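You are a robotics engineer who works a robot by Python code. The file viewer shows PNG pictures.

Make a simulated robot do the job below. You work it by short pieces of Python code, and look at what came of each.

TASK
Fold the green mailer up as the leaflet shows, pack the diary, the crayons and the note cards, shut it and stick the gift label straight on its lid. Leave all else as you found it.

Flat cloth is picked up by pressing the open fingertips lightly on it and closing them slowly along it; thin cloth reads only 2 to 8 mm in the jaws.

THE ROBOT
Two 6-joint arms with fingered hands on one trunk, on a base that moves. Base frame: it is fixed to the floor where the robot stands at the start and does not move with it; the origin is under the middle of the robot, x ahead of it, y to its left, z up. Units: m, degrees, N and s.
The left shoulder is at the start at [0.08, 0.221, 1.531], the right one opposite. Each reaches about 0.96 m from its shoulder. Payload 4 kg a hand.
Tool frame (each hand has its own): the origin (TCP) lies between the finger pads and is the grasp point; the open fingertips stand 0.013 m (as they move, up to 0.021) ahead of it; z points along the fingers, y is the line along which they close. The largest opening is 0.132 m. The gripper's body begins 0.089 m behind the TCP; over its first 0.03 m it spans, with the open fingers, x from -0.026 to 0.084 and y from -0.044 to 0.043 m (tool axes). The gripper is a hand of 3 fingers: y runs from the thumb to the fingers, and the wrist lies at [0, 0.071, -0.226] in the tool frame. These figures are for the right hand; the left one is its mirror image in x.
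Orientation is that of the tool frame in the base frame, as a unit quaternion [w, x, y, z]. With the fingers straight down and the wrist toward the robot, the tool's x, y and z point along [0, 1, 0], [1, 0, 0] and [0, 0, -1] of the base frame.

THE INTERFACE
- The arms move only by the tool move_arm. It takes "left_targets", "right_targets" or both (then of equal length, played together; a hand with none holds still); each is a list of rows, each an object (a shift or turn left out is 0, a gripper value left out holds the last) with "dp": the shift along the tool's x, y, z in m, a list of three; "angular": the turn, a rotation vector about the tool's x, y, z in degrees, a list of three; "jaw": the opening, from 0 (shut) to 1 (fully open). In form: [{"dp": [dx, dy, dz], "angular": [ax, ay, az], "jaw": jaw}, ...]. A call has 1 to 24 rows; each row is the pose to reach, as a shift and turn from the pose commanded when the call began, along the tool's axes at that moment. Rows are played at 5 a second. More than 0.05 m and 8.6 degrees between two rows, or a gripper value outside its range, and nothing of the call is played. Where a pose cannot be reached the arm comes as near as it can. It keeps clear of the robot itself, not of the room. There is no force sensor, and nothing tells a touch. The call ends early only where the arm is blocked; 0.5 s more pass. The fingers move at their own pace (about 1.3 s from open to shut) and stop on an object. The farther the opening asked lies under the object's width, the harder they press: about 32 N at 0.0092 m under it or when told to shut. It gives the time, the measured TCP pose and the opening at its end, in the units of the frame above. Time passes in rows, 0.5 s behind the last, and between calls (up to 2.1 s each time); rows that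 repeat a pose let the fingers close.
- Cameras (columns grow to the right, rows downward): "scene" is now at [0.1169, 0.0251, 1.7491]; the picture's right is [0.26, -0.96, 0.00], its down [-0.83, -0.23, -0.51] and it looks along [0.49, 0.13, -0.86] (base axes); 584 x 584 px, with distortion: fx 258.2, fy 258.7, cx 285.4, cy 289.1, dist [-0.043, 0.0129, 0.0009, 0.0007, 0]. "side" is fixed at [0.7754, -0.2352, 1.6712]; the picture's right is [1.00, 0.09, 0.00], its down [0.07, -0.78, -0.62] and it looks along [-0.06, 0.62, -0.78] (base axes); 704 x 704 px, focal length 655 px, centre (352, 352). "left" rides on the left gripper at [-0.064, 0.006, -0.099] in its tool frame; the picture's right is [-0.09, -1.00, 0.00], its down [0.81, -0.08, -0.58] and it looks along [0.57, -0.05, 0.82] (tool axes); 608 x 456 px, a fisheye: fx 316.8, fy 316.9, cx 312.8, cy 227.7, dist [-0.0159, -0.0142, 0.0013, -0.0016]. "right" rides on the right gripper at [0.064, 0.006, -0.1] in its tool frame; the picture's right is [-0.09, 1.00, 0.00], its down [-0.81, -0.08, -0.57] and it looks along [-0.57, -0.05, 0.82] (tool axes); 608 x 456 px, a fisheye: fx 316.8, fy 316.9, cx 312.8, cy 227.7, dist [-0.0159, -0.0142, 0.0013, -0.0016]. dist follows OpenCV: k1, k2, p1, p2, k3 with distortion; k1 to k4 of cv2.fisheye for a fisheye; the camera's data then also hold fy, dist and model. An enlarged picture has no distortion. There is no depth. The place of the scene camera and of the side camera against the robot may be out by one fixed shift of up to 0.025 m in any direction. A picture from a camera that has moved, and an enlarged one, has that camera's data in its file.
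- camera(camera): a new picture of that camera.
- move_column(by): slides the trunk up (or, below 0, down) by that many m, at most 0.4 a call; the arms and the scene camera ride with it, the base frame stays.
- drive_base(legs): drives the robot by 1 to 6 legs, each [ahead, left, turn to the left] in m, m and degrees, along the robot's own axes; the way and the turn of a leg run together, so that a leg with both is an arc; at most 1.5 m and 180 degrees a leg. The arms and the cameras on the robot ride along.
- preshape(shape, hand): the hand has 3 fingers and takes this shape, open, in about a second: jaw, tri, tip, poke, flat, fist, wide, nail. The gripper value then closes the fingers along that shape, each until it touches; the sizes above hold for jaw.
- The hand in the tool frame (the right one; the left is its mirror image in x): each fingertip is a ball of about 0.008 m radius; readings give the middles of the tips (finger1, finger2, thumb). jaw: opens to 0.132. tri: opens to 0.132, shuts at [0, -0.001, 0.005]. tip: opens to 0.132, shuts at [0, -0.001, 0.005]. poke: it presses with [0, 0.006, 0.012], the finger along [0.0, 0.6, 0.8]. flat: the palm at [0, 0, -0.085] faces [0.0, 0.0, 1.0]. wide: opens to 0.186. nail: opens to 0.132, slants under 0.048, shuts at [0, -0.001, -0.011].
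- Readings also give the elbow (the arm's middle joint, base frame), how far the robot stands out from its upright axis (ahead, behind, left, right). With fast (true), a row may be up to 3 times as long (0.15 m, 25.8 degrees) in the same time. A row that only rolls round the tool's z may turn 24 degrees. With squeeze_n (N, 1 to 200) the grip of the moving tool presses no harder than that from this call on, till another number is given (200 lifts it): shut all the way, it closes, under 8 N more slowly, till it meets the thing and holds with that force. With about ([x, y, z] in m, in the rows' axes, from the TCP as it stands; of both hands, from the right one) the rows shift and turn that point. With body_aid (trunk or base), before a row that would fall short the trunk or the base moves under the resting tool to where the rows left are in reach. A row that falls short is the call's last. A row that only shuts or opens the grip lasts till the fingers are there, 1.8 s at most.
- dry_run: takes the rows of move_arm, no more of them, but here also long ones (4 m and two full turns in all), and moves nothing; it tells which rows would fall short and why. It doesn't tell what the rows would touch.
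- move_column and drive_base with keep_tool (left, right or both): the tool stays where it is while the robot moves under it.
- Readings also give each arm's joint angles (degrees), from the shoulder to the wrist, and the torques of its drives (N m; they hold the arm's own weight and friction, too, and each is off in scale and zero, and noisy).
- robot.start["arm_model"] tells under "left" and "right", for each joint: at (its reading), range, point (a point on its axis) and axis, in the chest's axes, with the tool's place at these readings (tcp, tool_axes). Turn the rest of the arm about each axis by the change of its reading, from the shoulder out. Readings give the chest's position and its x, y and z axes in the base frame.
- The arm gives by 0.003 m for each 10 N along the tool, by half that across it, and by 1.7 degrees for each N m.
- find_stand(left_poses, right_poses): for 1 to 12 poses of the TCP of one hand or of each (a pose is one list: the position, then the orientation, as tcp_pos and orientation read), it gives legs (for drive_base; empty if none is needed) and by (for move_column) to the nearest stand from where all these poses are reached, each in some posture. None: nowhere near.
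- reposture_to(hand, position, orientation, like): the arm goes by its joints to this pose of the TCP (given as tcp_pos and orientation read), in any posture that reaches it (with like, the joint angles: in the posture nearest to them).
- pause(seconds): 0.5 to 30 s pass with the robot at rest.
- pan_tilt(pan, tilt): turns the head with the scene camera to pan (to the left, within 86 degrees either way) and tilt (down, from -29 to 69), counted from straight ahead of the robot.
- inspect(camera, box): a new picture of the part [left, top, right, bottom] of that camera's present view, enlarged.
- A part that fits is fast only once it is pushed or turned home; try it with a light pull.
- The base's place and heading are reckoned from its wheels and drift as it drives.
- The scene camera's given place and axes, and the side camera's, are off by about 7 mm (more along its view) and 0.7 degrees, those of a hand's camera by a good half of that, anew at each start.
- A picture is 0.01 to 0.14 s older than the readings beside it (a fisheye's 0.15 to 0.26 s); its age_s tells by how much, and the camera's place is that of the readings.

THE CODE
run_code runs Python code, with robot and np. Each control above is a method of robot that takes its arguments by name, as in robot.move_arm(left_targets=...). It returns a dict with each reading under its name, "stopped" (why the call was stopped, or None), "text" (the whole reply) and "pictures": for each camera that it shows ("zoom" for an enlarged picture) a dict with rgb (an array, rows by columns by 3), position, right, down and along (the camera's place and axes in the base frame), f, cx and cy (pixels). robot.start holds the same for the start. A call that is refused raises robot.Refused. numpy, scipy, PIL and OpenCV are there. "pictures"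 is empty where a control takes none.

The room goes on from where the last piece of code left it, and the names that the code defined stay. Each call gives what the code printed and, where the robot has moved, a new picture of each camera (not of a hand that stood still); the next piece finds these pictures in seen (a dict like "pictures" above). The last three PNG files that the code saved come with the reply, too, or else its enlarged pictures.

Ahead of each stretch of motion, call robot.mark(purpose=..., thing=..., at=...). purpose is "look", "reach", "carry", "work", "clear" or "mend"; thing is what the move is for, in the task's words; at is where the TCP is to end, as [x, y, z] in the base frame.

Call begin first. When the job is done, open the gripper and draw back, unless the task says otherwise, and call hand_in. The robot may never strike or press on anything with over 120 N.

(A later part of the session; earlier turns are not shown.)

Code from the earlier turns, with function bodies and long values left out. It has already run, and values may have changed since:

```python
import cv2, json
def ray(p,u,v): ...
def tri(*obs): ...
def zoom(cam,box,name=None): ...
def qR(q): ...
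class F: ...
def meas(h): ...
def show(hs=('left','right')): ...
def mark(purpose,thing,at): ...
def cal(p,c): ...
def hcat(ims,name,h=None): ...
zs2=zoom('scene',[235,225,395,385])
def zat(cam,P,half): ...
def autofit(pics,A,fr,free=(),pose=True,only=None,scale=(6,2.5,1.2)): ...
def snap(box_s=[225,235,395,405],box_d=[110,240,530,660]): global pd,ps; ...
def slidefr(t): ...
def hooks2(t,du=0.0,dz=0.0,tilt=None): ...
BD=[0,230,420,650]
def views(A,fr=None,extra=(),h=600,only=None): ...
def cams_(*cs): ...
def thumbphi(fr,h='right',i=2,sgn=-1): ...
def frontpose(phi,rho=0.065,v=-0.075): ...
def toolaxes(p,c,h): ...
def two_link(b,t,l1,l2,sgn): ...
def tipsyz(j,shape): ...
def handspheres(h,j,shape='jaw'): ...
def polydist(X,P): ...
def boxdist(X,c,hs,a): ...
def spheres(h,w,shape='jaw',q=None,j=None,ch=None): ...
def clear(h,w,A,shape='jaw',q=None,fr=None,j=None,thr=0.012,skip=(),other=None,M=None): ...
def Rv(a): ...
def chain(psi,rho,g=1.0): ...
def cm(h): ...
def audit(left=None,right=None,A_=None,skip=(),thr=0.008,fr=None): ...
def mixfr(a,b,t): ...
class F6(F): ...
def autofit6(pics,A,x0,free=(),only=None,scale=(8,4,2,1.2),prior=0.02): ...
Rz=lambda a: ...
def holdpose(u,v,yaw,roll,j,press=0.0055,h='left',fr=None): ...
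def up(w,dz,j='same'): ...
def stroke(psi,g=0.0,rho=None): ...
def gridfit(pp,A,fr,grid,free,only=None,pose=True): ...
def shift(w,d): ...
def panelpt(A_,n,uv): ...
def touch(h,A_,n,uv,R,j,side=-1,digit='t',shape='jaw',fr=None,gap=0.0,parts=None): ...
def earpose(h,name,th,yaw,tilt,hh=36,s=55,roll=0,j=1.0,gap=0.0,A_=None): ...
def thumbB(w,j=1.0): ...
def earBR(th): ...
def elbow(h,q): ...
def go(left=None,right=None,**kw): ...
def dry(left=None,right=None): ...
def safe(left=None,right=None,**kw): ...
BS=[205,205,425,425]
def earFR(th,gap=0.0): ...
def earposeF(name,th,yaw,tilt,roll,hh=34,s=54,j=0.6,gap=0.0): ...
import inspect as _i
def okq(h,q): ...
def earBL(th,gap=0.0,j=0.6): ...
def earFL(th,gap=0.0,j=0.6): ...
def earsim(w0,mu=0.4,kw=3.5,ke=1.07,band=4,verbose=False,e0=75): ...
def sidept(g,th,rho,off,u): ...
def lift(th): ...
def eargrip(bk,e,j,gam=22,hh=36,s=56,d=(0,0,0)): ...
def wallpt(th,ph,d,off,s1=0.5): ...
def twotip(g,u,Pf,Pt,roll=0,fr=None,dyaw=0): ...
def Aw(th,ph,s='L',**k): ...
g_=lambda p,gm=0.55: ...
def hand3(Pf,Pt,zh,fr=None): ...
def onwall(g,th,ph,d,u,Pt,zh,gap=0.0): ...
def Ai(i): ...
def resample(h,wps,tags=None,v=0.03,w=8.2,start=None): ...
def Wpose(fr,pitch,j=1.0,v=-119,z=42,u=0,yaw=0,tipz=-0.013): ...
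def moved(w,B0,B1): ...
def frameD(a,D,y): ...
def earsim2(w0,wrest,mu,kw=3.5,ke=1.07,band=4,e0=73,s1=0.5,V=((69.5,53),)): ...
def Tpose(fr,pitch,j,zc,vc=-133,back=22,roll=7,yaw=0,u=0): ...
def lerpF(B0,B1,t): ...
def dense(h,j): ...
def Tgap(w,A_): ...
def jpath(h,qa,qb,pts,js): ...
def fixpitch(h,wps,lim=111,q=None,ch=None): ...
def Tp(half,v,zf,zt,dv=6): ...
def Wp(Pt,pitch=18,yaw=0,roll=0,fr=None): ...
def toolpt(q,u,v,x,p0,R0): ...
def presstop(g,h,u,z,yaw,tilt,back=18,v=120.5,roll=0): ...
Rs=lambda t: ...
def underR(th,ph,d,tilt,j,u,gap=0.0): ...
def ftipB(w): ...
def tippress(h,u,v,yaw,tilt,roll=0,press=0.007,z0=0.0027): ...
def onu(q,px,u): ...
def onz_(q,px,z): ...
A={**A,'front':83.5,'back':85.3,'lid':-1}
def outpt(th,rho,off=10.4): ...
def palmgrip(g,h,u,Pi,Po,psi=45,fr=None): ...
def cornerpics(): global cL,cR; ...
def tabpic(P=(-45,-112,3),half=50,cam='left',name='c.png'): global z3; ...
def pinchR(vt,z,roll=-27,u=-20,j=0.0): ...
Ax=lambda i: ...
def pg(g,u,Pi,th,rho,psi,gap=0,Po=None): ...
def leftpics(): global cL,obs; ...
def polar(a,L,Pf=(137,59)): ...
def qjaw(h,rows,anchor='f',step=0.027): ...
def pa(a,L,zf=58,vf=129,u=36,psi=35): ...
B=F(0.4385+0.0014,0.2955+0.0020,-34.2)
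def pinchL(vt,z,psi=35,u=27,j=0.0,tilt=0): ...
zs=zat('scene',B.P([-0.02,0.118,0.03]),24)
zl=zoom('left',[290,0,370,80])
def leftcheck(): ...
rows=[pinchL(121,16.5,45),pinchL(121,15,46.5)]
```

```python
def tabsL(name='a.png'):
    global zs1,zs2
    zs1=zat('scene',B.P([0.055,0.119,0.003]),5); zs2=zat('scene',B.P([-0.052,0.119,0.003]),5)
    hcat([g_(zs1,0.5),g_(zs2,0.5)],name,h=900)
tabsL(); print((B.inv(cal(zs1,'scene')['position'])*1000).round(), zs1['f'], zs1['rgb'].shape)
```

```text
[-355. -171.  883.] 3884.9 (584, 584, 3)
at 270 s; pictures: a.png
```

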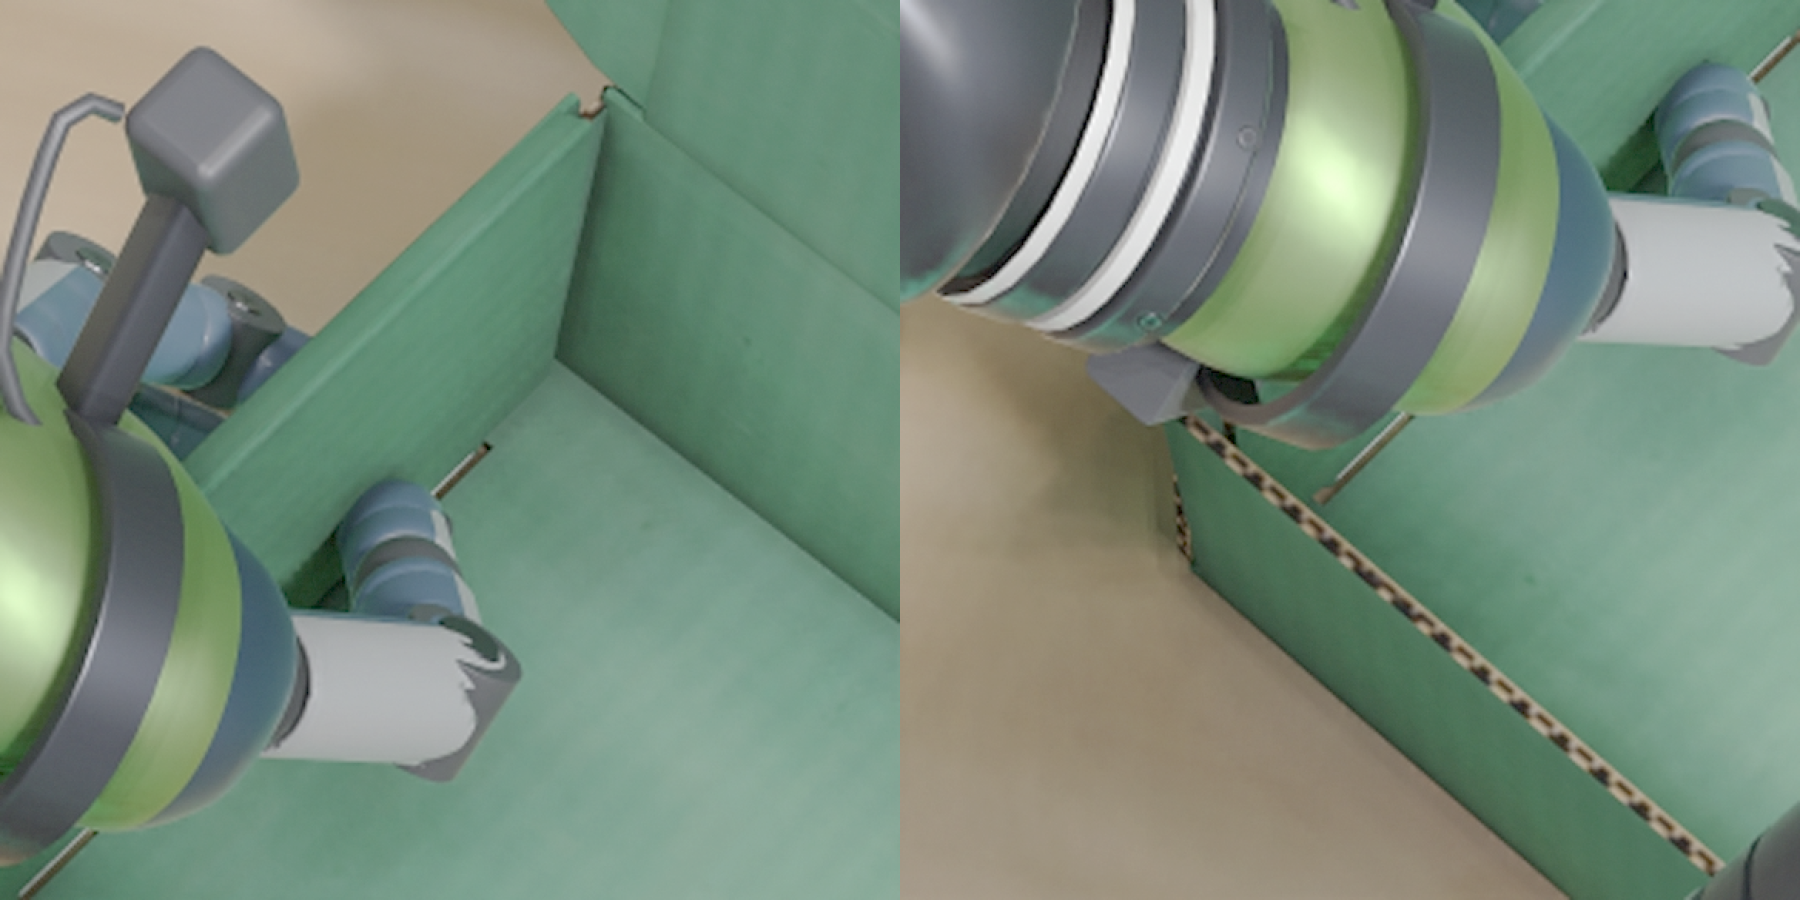

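```python
def crop(p,cx,cy,h,gm=0.5,out=900):
    im=g_(p,gm); return cv2.resize(im[int(cy-h):int(cy+h),int(cx-h):int(cx+h)],(out,out),interpolation=cv2.INTER_CUBIC)
k=584/900
hcat([crop(zs1,470*k,462*k,30),crop(zs2,445*k,475*k,30)],'a.png')
print('px/mm',3884.9/1017*15)
```

```text
px/mm 57.299410029498524
at 270 s; pictures: a.png
```

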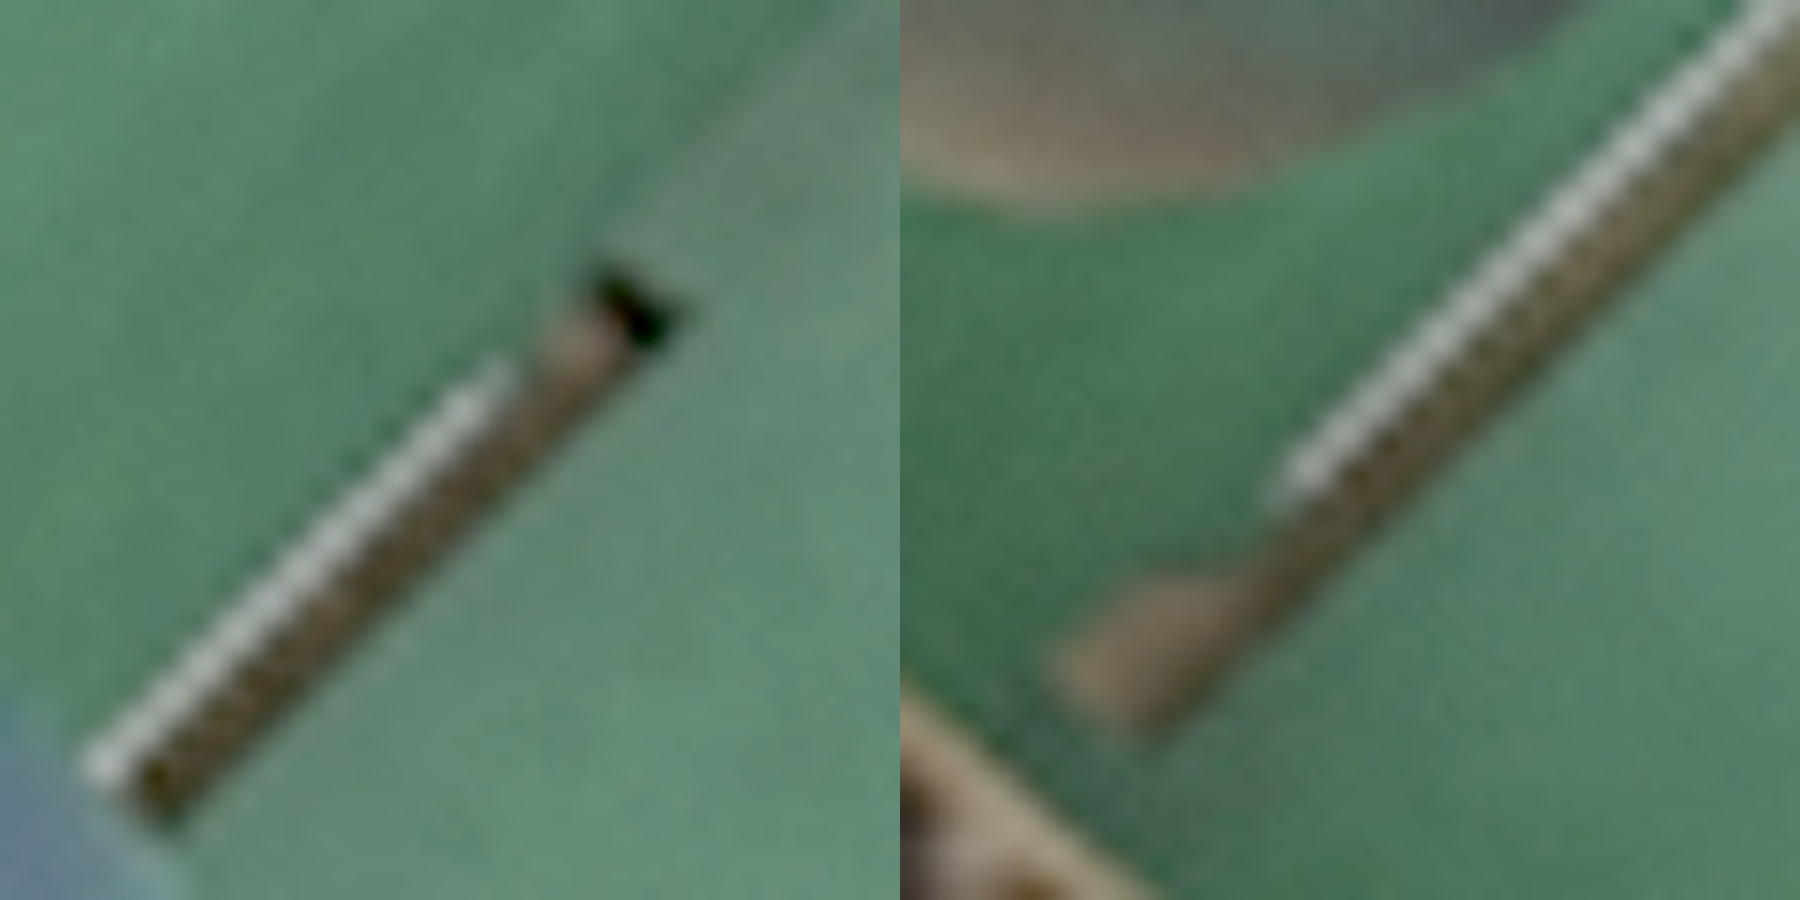

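```python
rows=[pinchL(121,11.5,48.5),pinchL(121,8.5,50.5),pinchL(121,8.5,50.5)]
if dry(left=rows):
    mark('work','green mailer: left wall top',rows[-1][0])
    r=go(left=rows); show(['right']); leftcheck()
    tabsL('c.png'); hcat([crop(zs1,470*k,462*k,30),crop(zs2,445*k,475*k,30)],'c.png',h=600)
```

```text
left B [ 25.3 122.   23.9] err(mm,B) [ 1.8  1.  12.5] ang 4.71 open 0.0195 q [  2.   6.  68.  60. -72.  23.] tq [ 7.6 -2.4 -7.1 -2.6  1.6 -0.1]
   tips B [[36.2, 133.3, 30.4], [19.3, 151.5, 13.8], [27.6, 112.1, 21.6]]
right B [ -21.2 -120.9   22.8] err(mm,B) [-1.5  0.8  1.8] ang 0.38 open 0.0108 q [ -39.   -2.   84.  -40. -108.  -22.] tq [-0.   4.6  6.7 -0.7 -1.2 -0.3]
   tips B [[-30.4, -113.1, 14.8], [-10.9, -112.6, 26.1], [-18.6, -132.9, 20.3]]
psi 46.09 palm [-56.1 120.  102.2]
at 271 s; pictures: scene, side, a.png, c.png
```

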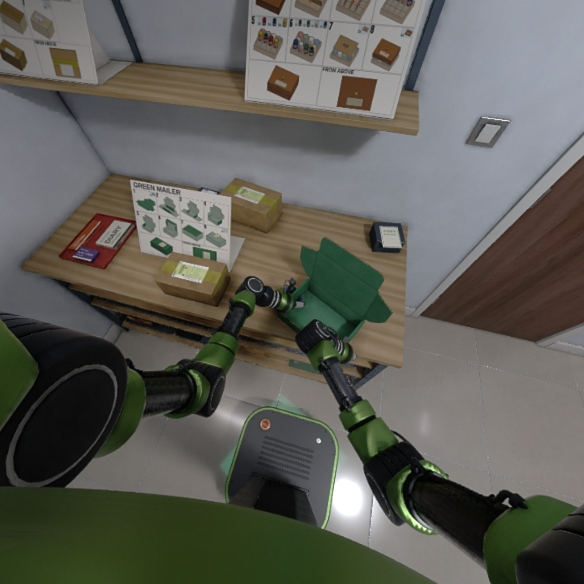

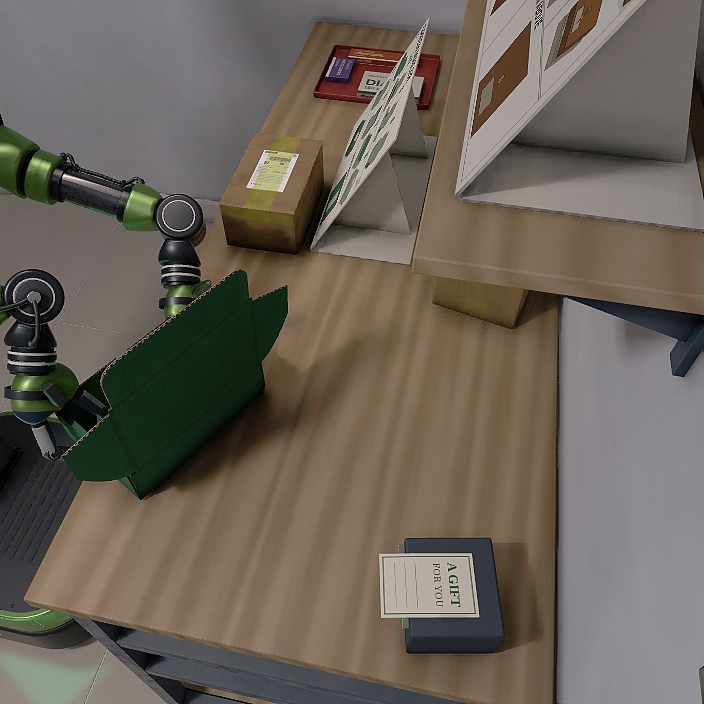

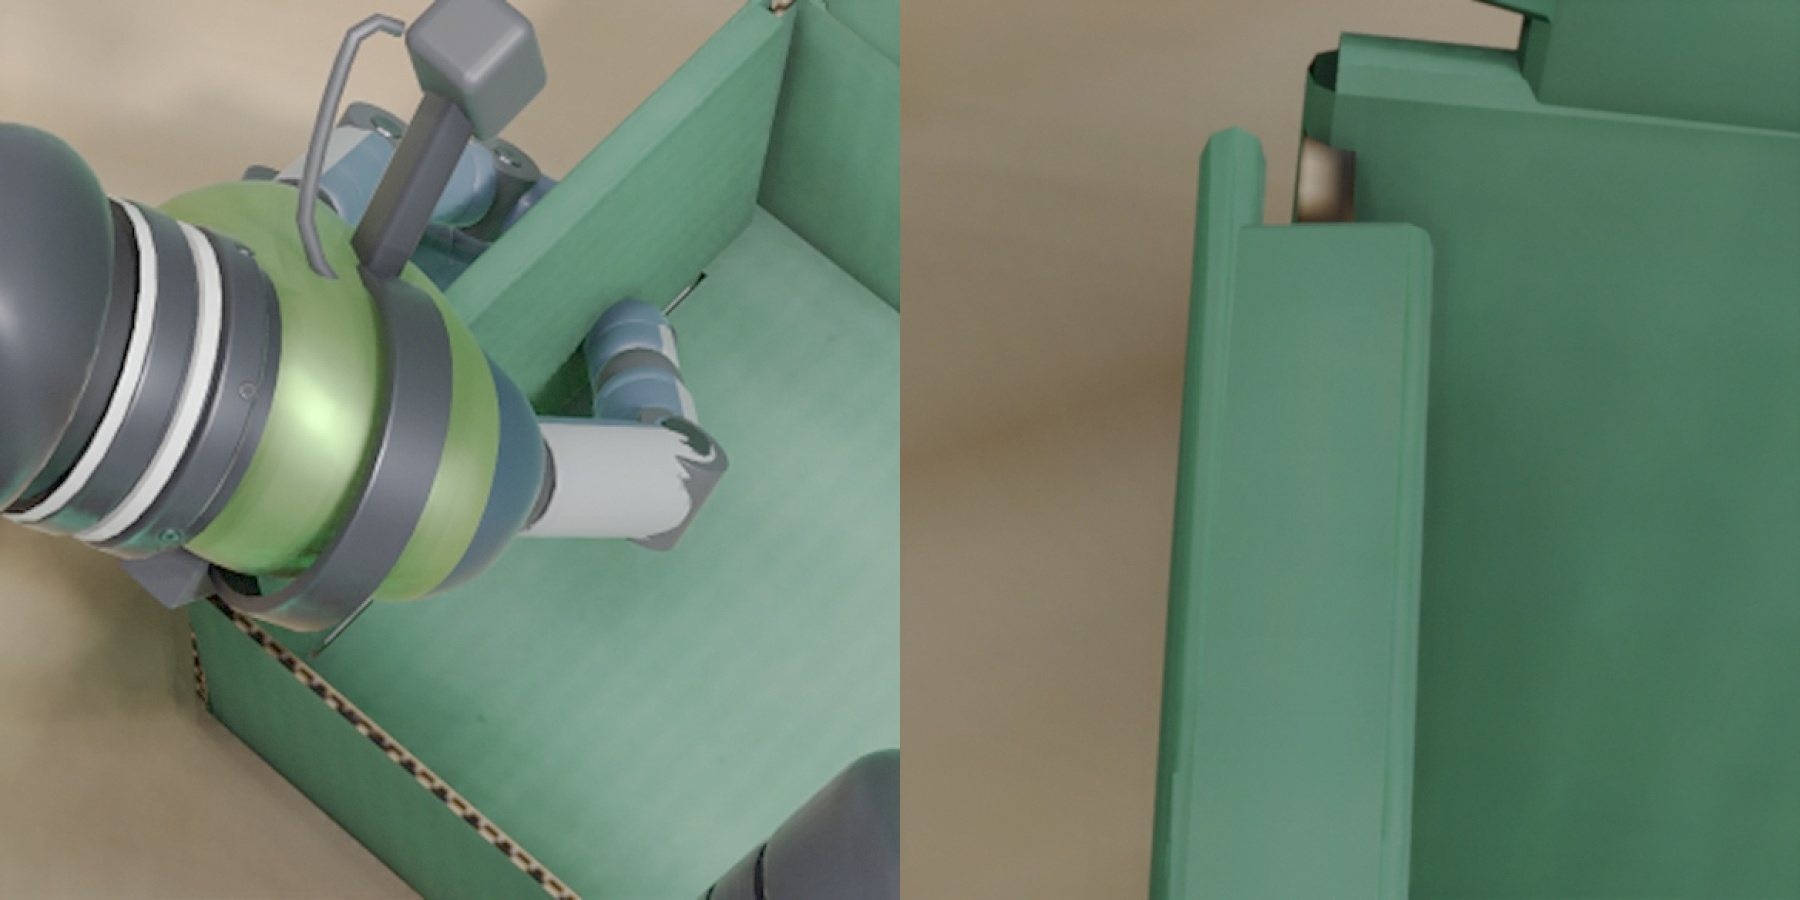

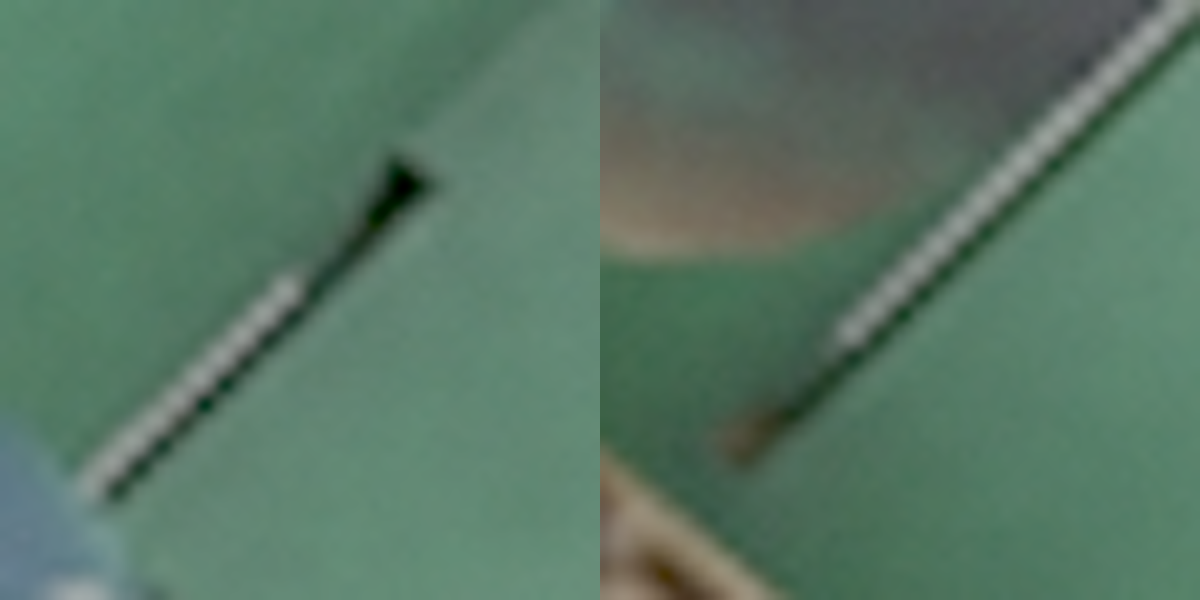

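```python
rows=[pinchL(121,5.5,52.3)]
if dry(left=rows):
    mark('work','green mailer: left wall top',rows[-1][0])
    r=go(left=rows); show(['right']); leftcheck()
```

```text
left B [ 27.8 121.9  26.6] err(mm,B) [ 4.3  0.9 18.3] ang 5.51 open 0.0183 q [  1.   5.  68.  60. -71.  20.] tq [ 8.  -4.2 -9.4 -2.9  1.7 -0.1]
   tips B [[40.2, 132.8, 32.4], [22.6, 151.8, 17.3], [30.1, 112.0, 24.1]]
right B [ -20.2 -120.8   22.6] err(mm,B) [-0.5  0.9  1.6] ang 0.24 open 0.0108 q [ -39.   -1.   84.  -40. -108.  -22.] tq [ 0.2  4.2  6.4 -0.7 -1.2 -0.3]
   tips B [[-29.3, -113.1, 14.6], [-9.9, -112.5, 25.9], [-17.5, -132.8, 20.2]]
psi 48.21 palm [-56.4 118.6 101.9]
at 271 s; pictures: scene, side, a.png
```

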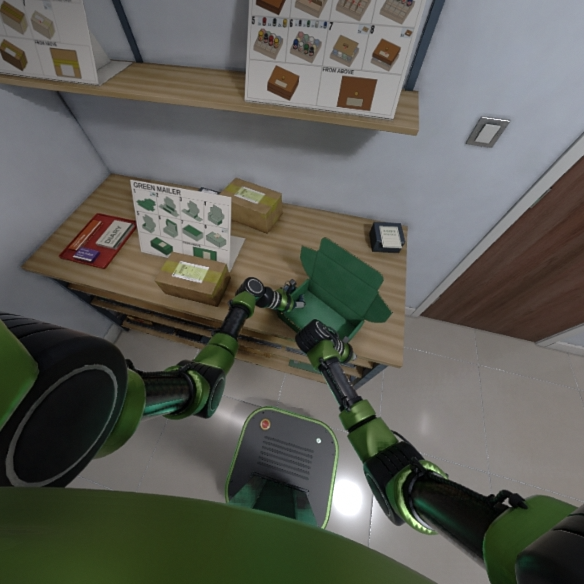

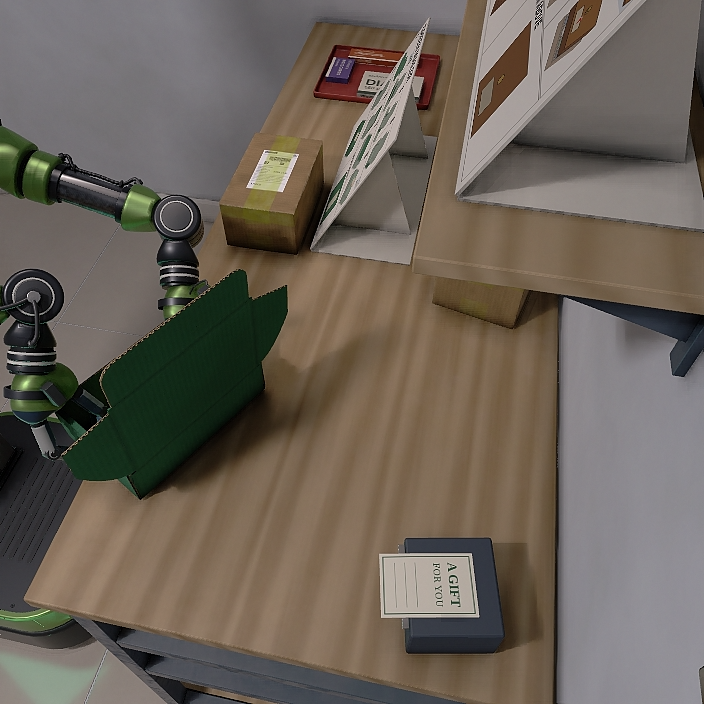

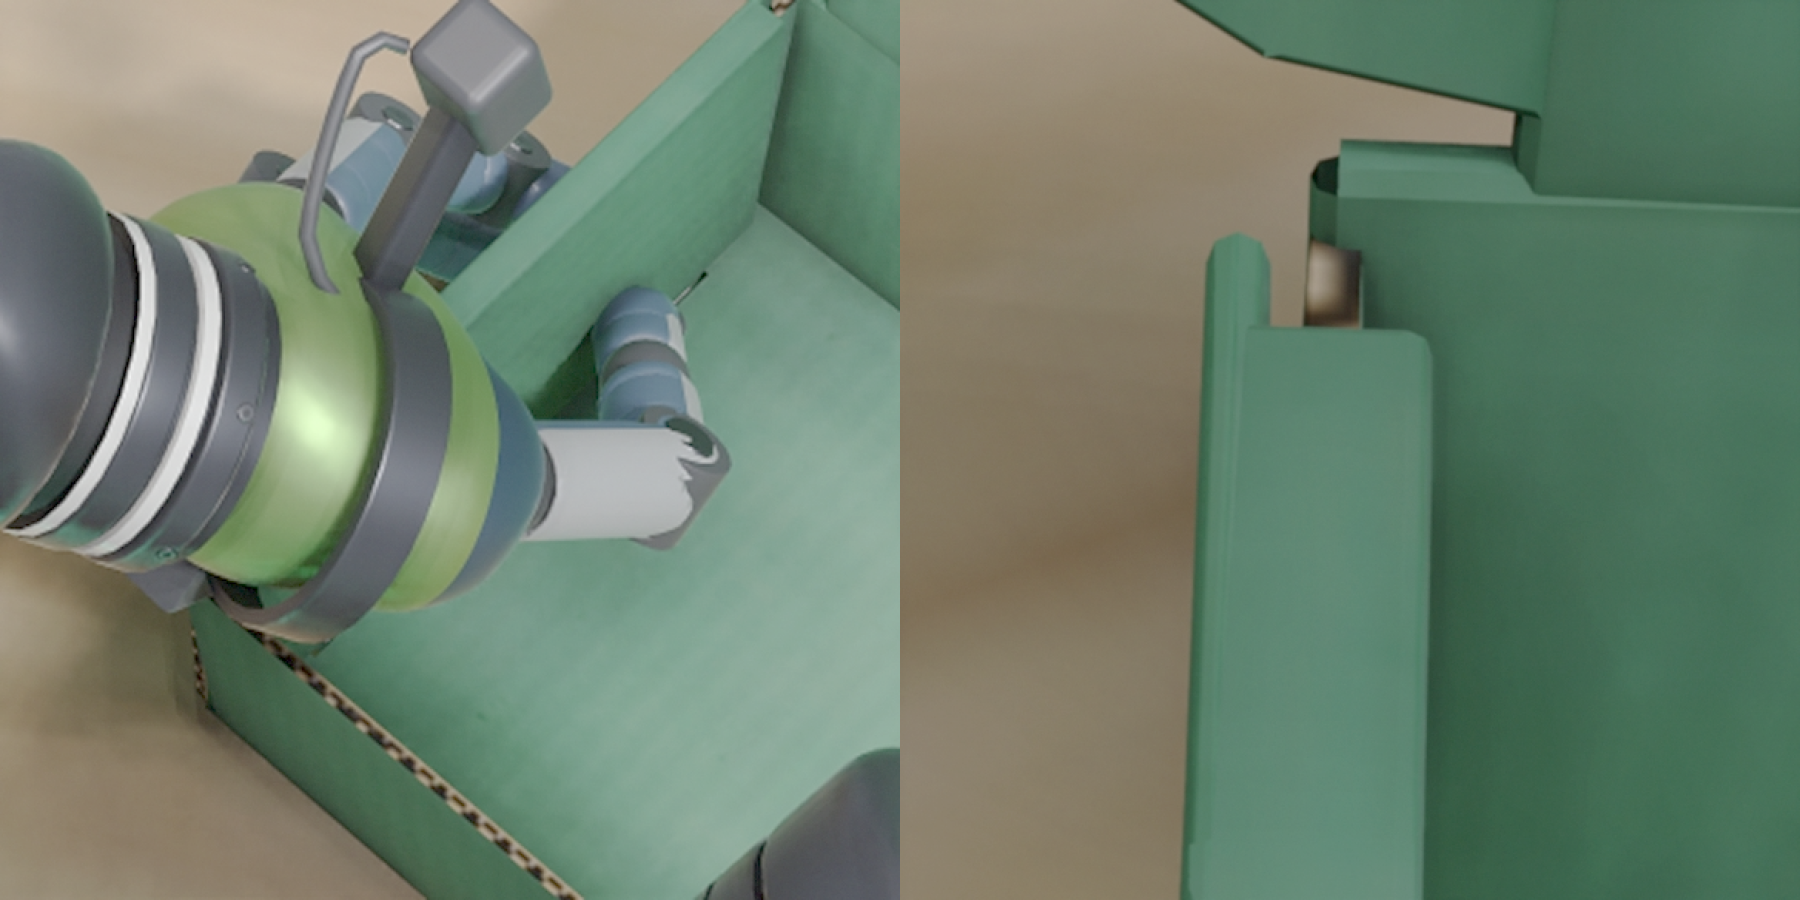

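```python
rows=[pinchL(121,13,48),pinchL(121,20,44),pinchL(121,23,41)]
if dry(left=rows):
    mark('work','green mailer: left wall top',rows[-1][0])
    r=go(left=rows); show(['right']); leftcheck()
    z5=zat('right',B.P(np.array([-82,-122,77])/1000),40); hcat([g_(z5,0.4)],'c.png',h=700)
```

```text
left B [ 23.6 121.3  25.6] err(mm,B) [-0.5  0.3 -0.8] ang 0.45 open 0.0155 q [  1.   6.  71.  56. -75.  31.] tq [ 3.9 10.8  9.5  0.8  0.2 -0.2]
   tips B [[36.0, 134.3, 29.9], [17.0, 148.2, 13.8], [25.4, 113.1, 23.7]]
right B [ -20.  -120.7   22.6] err(mm,B) [-0.3  1.   1.6] ang 0.14 open 0.0108 q [ -39.   -2.   84.  -40. -108.  -22.] tq [-0.7  7.2  7.  -0.8 -0.4  0. ]
   tips B [[-29.7, -113.1, 15.0], [-9.7, -112.4, 25.9], [-17.4, -132.7, 20.2]]
psi 40.9 palm [-50.4 121.1 111. ]
at 273 s; pictures: scene, left, side, a.png, c.png
```

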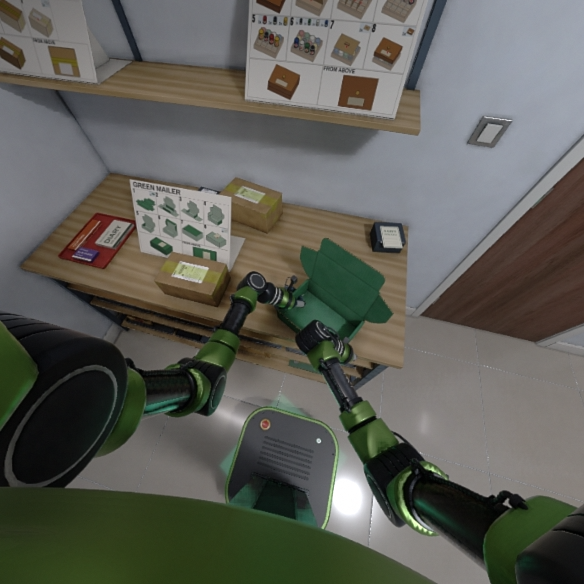

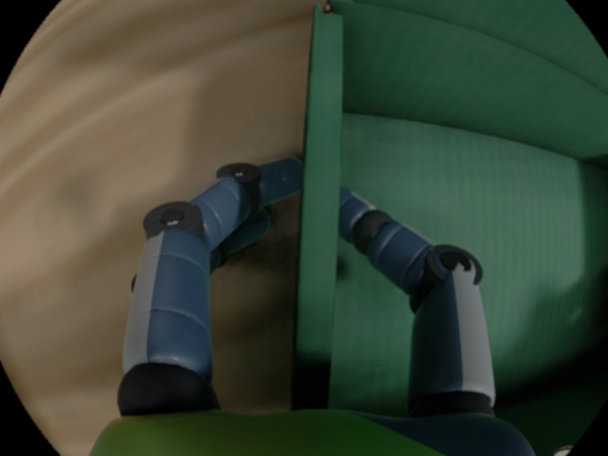

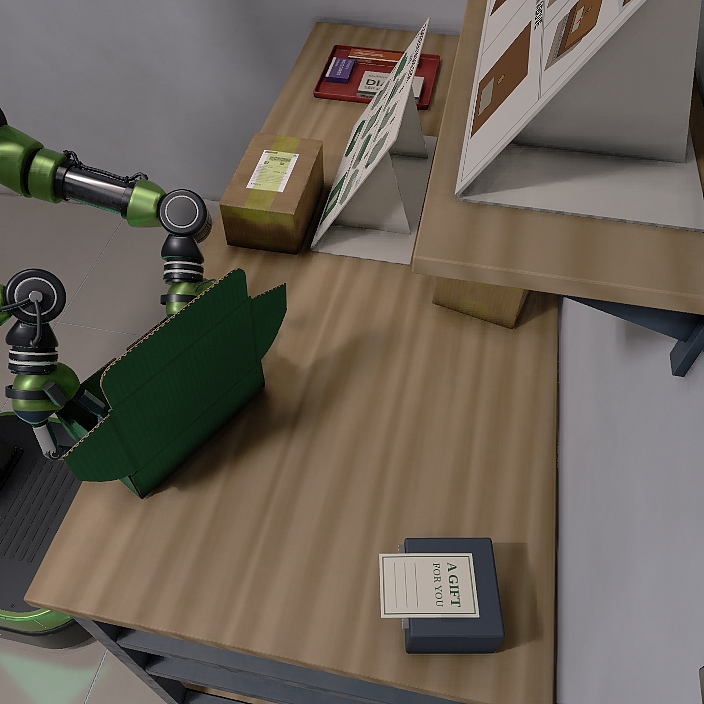

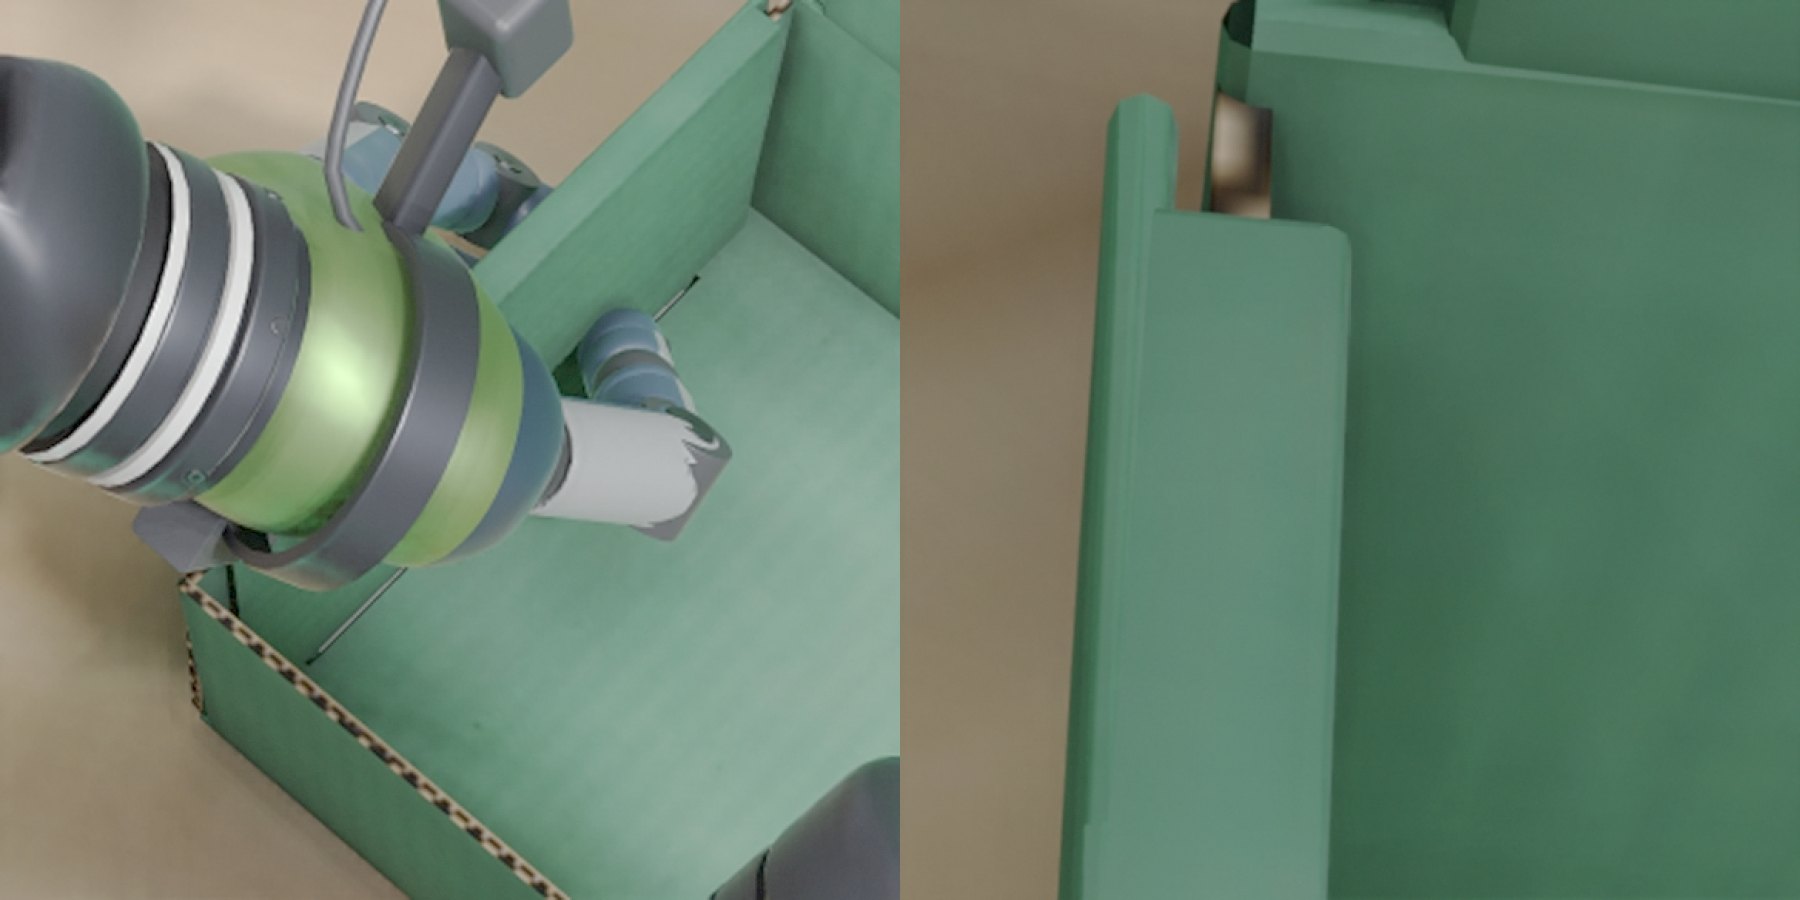

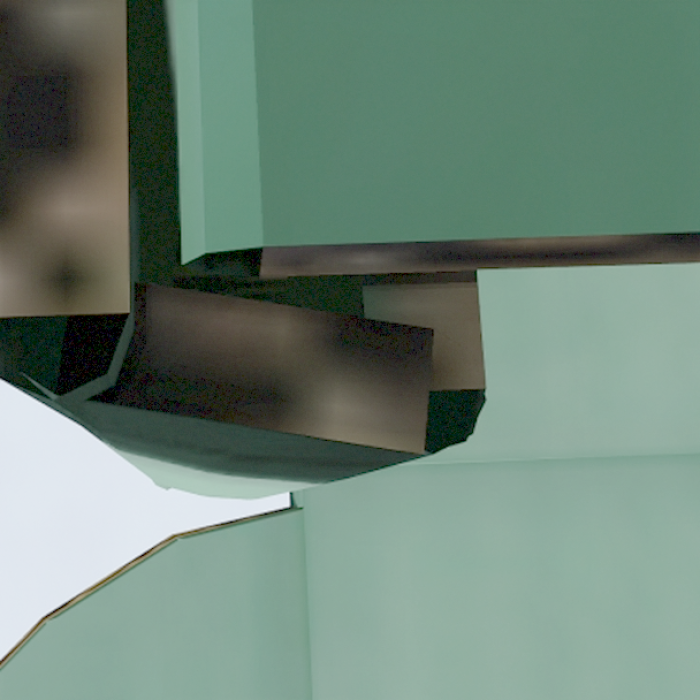

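```python
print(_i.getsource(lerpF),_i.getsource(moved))
A.update(sideL=90,topL=90,innerL=90,sideR=90,topR=79,innerR=101)
obs=snap(BS,BD); cL=cams_('left')[0]
fr3,A3=autofit(obs+[cL],A,B,free=('front','back','lid','wingR','wingL'),pose=True,only=('base','front','back','lid','wing','tuck'),scale=(5,3,1.2))
B=fr3; A.update({k:A3[k] for k in('front','back','lid','wingR','wingL')}); show()
B1=F(0.505,0.345,-6.0)
wl0=cm('left'); wr0=shift(cm('right'),[0,0,0.0015])
ts=(1-np.cos(np.linspace(0,np.pi,11)[1:]))/2
Rl=[moved(wl0,B,lerpF(B,B1,t)) for t in ts]; Rr=[moved(wr0,B,lerpF(B,B1,t)) for t in ts]
print(audit(Rl,Rr,A_=A,fr=B1,thr=0.004))
```

```text
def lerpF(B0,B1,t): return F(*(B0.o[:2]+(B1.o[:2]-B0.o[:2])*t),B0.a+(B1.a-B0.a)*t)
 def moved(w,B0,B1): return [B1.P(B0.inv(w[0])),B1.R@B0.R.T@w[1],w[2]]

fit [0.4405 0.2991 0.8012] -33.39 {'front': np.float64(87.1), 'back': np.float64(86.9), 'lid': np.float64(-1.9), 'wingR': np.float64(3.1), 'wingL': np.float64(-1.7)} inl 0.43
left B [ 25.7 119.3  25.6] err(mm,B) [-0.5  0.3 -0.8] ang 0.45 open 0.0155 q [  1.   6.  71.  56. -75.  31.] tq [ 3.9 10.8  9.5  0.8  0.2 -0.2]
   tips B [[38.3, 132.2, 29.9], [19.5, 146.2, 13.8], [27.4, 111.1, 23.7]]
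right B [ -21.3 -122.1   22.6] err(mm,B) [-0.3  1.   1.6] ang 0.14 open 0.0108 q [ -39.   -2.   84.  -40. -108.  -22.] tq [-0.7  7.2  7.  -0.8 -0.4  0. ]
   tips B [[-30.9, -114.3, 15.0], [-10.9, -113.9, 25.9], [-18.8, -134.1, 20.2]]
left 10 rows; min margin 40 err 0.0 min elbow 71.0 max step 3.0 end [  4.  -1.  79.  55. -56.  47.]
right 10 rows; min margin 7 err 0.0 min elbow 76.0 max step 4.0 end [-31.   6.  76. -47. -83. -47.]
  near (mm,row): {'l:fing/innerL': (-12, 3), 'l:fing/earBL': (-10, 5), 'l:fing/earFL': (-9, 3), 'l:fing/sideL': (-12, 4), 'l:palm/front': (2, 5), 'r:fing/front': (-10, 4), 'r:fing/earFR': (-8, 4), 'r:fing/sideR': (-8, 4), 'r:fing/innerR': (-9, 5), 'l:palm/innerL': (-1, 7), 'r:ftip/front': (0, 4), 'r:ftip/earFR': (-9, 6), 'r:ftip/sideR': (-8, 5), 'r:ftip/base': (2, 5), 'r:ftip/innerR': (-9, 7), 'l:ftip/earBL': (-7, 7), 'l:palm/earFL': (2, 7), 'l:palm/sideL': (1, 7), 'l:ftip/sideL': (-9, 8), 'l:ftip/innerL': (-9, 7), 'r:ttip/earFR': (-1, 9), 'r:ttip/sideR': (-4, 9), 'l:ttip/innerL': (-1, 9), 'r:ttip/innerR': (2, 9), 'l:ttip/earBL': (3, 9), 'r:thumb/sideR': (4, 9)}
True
at 273 s; pictures: 730_zoom.png, 731_zoom.png
```

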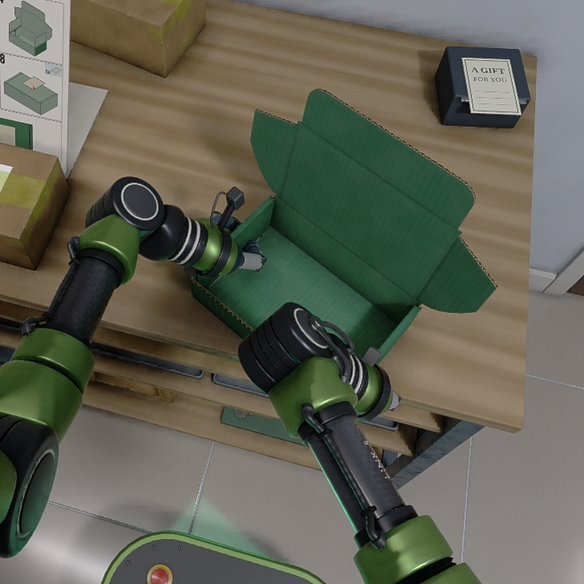

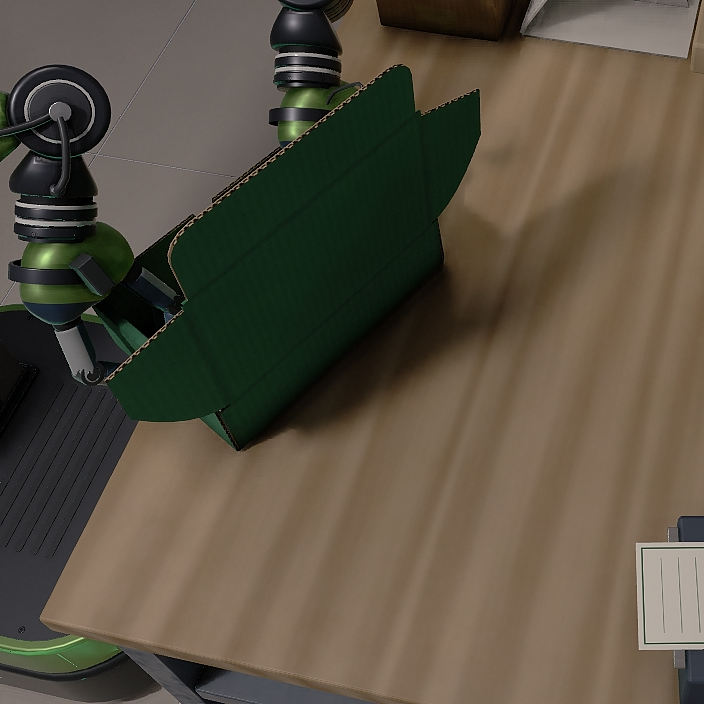

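```python
t_sc=zoom('scene',[55,195,145,285]); t_sd=zoom('side',[305,10,445,150])
hcat([g_(t_sc,0.8),g_(t_sd,0.8)],'a.png',h=950)
print(t_sc['rgb'].shape,t_sd['rgb'].shape)
```

```text
(584, 584, 3) (704, 704, 3)
at 273 s; pictures: a.png
```

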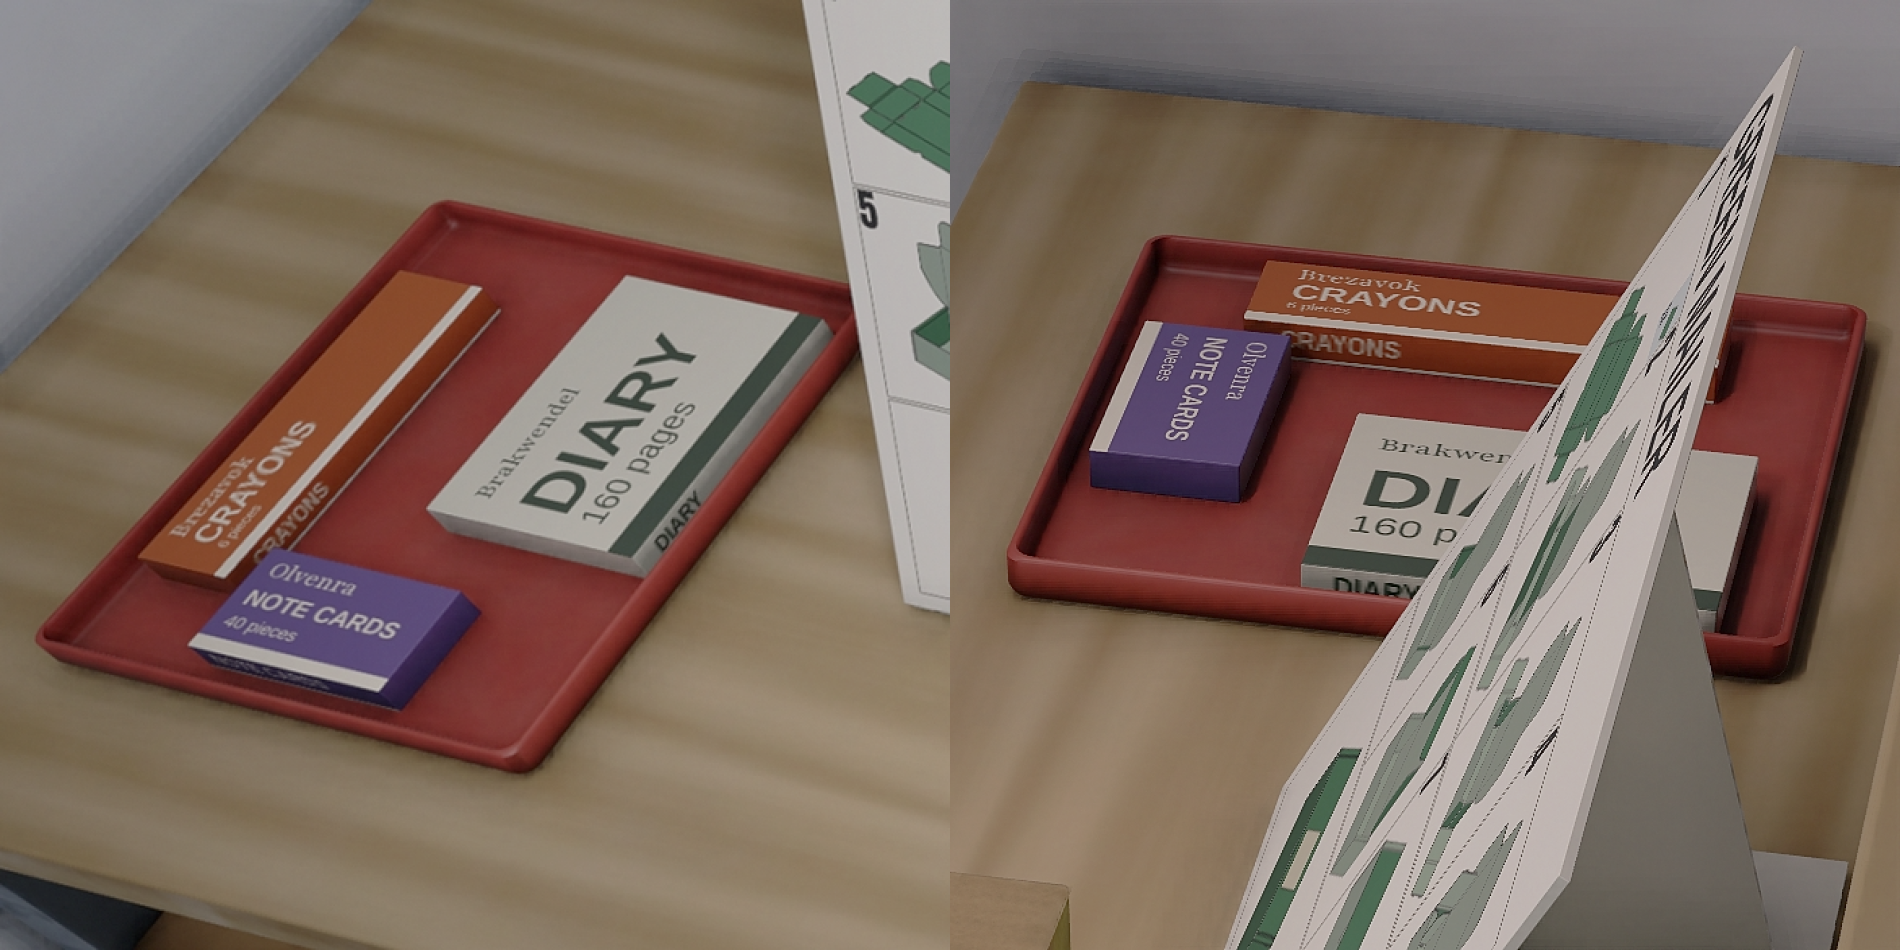

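```python
qs=cal(t_sc,'scene'); qd=cal(t_sd,'side'); ks=584/950; kd=704/950
def T2(a,b): X,e=tri((qs,a[0]*ks,a[1]*ks),(qd,(b[0]-950)*kd,b[1]*kd)); return X,e
pts={'cards FL':((189,645),(1144,321)),'cards FR':((380,693),(1091,451)),'cards BR':((460,591),(1240,465)),'cards BL':((275,548),(1290,336)),'cards FR bot':((401,711),(1091,487)),'cards BR bot':((482,610),(1239,501)),
'cray FL':((139,556),(1267,261)),'cray FR':((224,578),(1245,319)),'diary FL':((427,511),(1358,414)),'diary FR':((633,558),(1301,562)),'diary BL':((627,276),(1758,457)),
'tray FL':((38,635),(1152,238)),'tray FR':((527,760),(1010,553)),'tray BL':((440,201),(1864,308))}
for k_,(a,b) in pts.items(): X,e=T2(a,b); print(k_,X.round(4),e)
def oz(q,px,k,z,off=0): o,d=ray(q,(px[0]-off)*k,px[1]*k); return (o+d*(z-o[2])/d[2]).round(4)
for nm_,px,z in[('cray BL',(399,270),0.829),('cray BR',(482,288),0.829),('cray FL',(139,556),0.829),('cray FR',(224,578),0.829),('diary BR',(822,319),0.825)]: print(nm_,oz(qs,px,ks,z))
```

```text
cards FL [0.574  1.3849 0.8141] [0.0011, 0.0011]
cards FR [0.5647 1.2922 0.8124] [0.0013, 0.0013]
cards BR [0.6201 1.2864 0.8136] [0.001, 0.001]
cards BL [0.6297 1.38   0.8135] [0.0013, 0.0013]
cards FR bot [0.5646 1.2916 0.7993] [0.0009, 0.0009]
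cards BR bot [0.62   1.2846 0.8009] [0.0009, 0.0009]
cray FL [0.6159 1.436  0.8135] [0.0011, 0.0011]
cray FR [0.6114 1.3938 0.8121] [0.0012, 0.0012]
diary FL [0.6598 1.3251 0.8139] [0.0014, 0.0014]
diary FR [0.6482 1.2197 0.8155] [0.0013, 0.0013]
diary BL [0.8074 1.3085 0.8147] [0.0012, 0.0012]
tray FL [0.5696 1.4545 0.8115] [0.0005, 0.0005]
tray FR [0.5439 1.2144 0.8135] [0.0037, 0.0037]
tray BL [0.8449 1.4295 0.8096] [0.0018, 0.0018]
cray BL [0.7804 1.3977 0.829 ]
cray BR [0.7759 1.3535 0.829 ]
cray FL [0.6048 1.4152 0.829 ]
cray FR [0.5996 1.3721 0.829 ]
diary BR [0.786  1.1934 0.825 ]
at 273 s; pictures: none, as the robot has not moved
```

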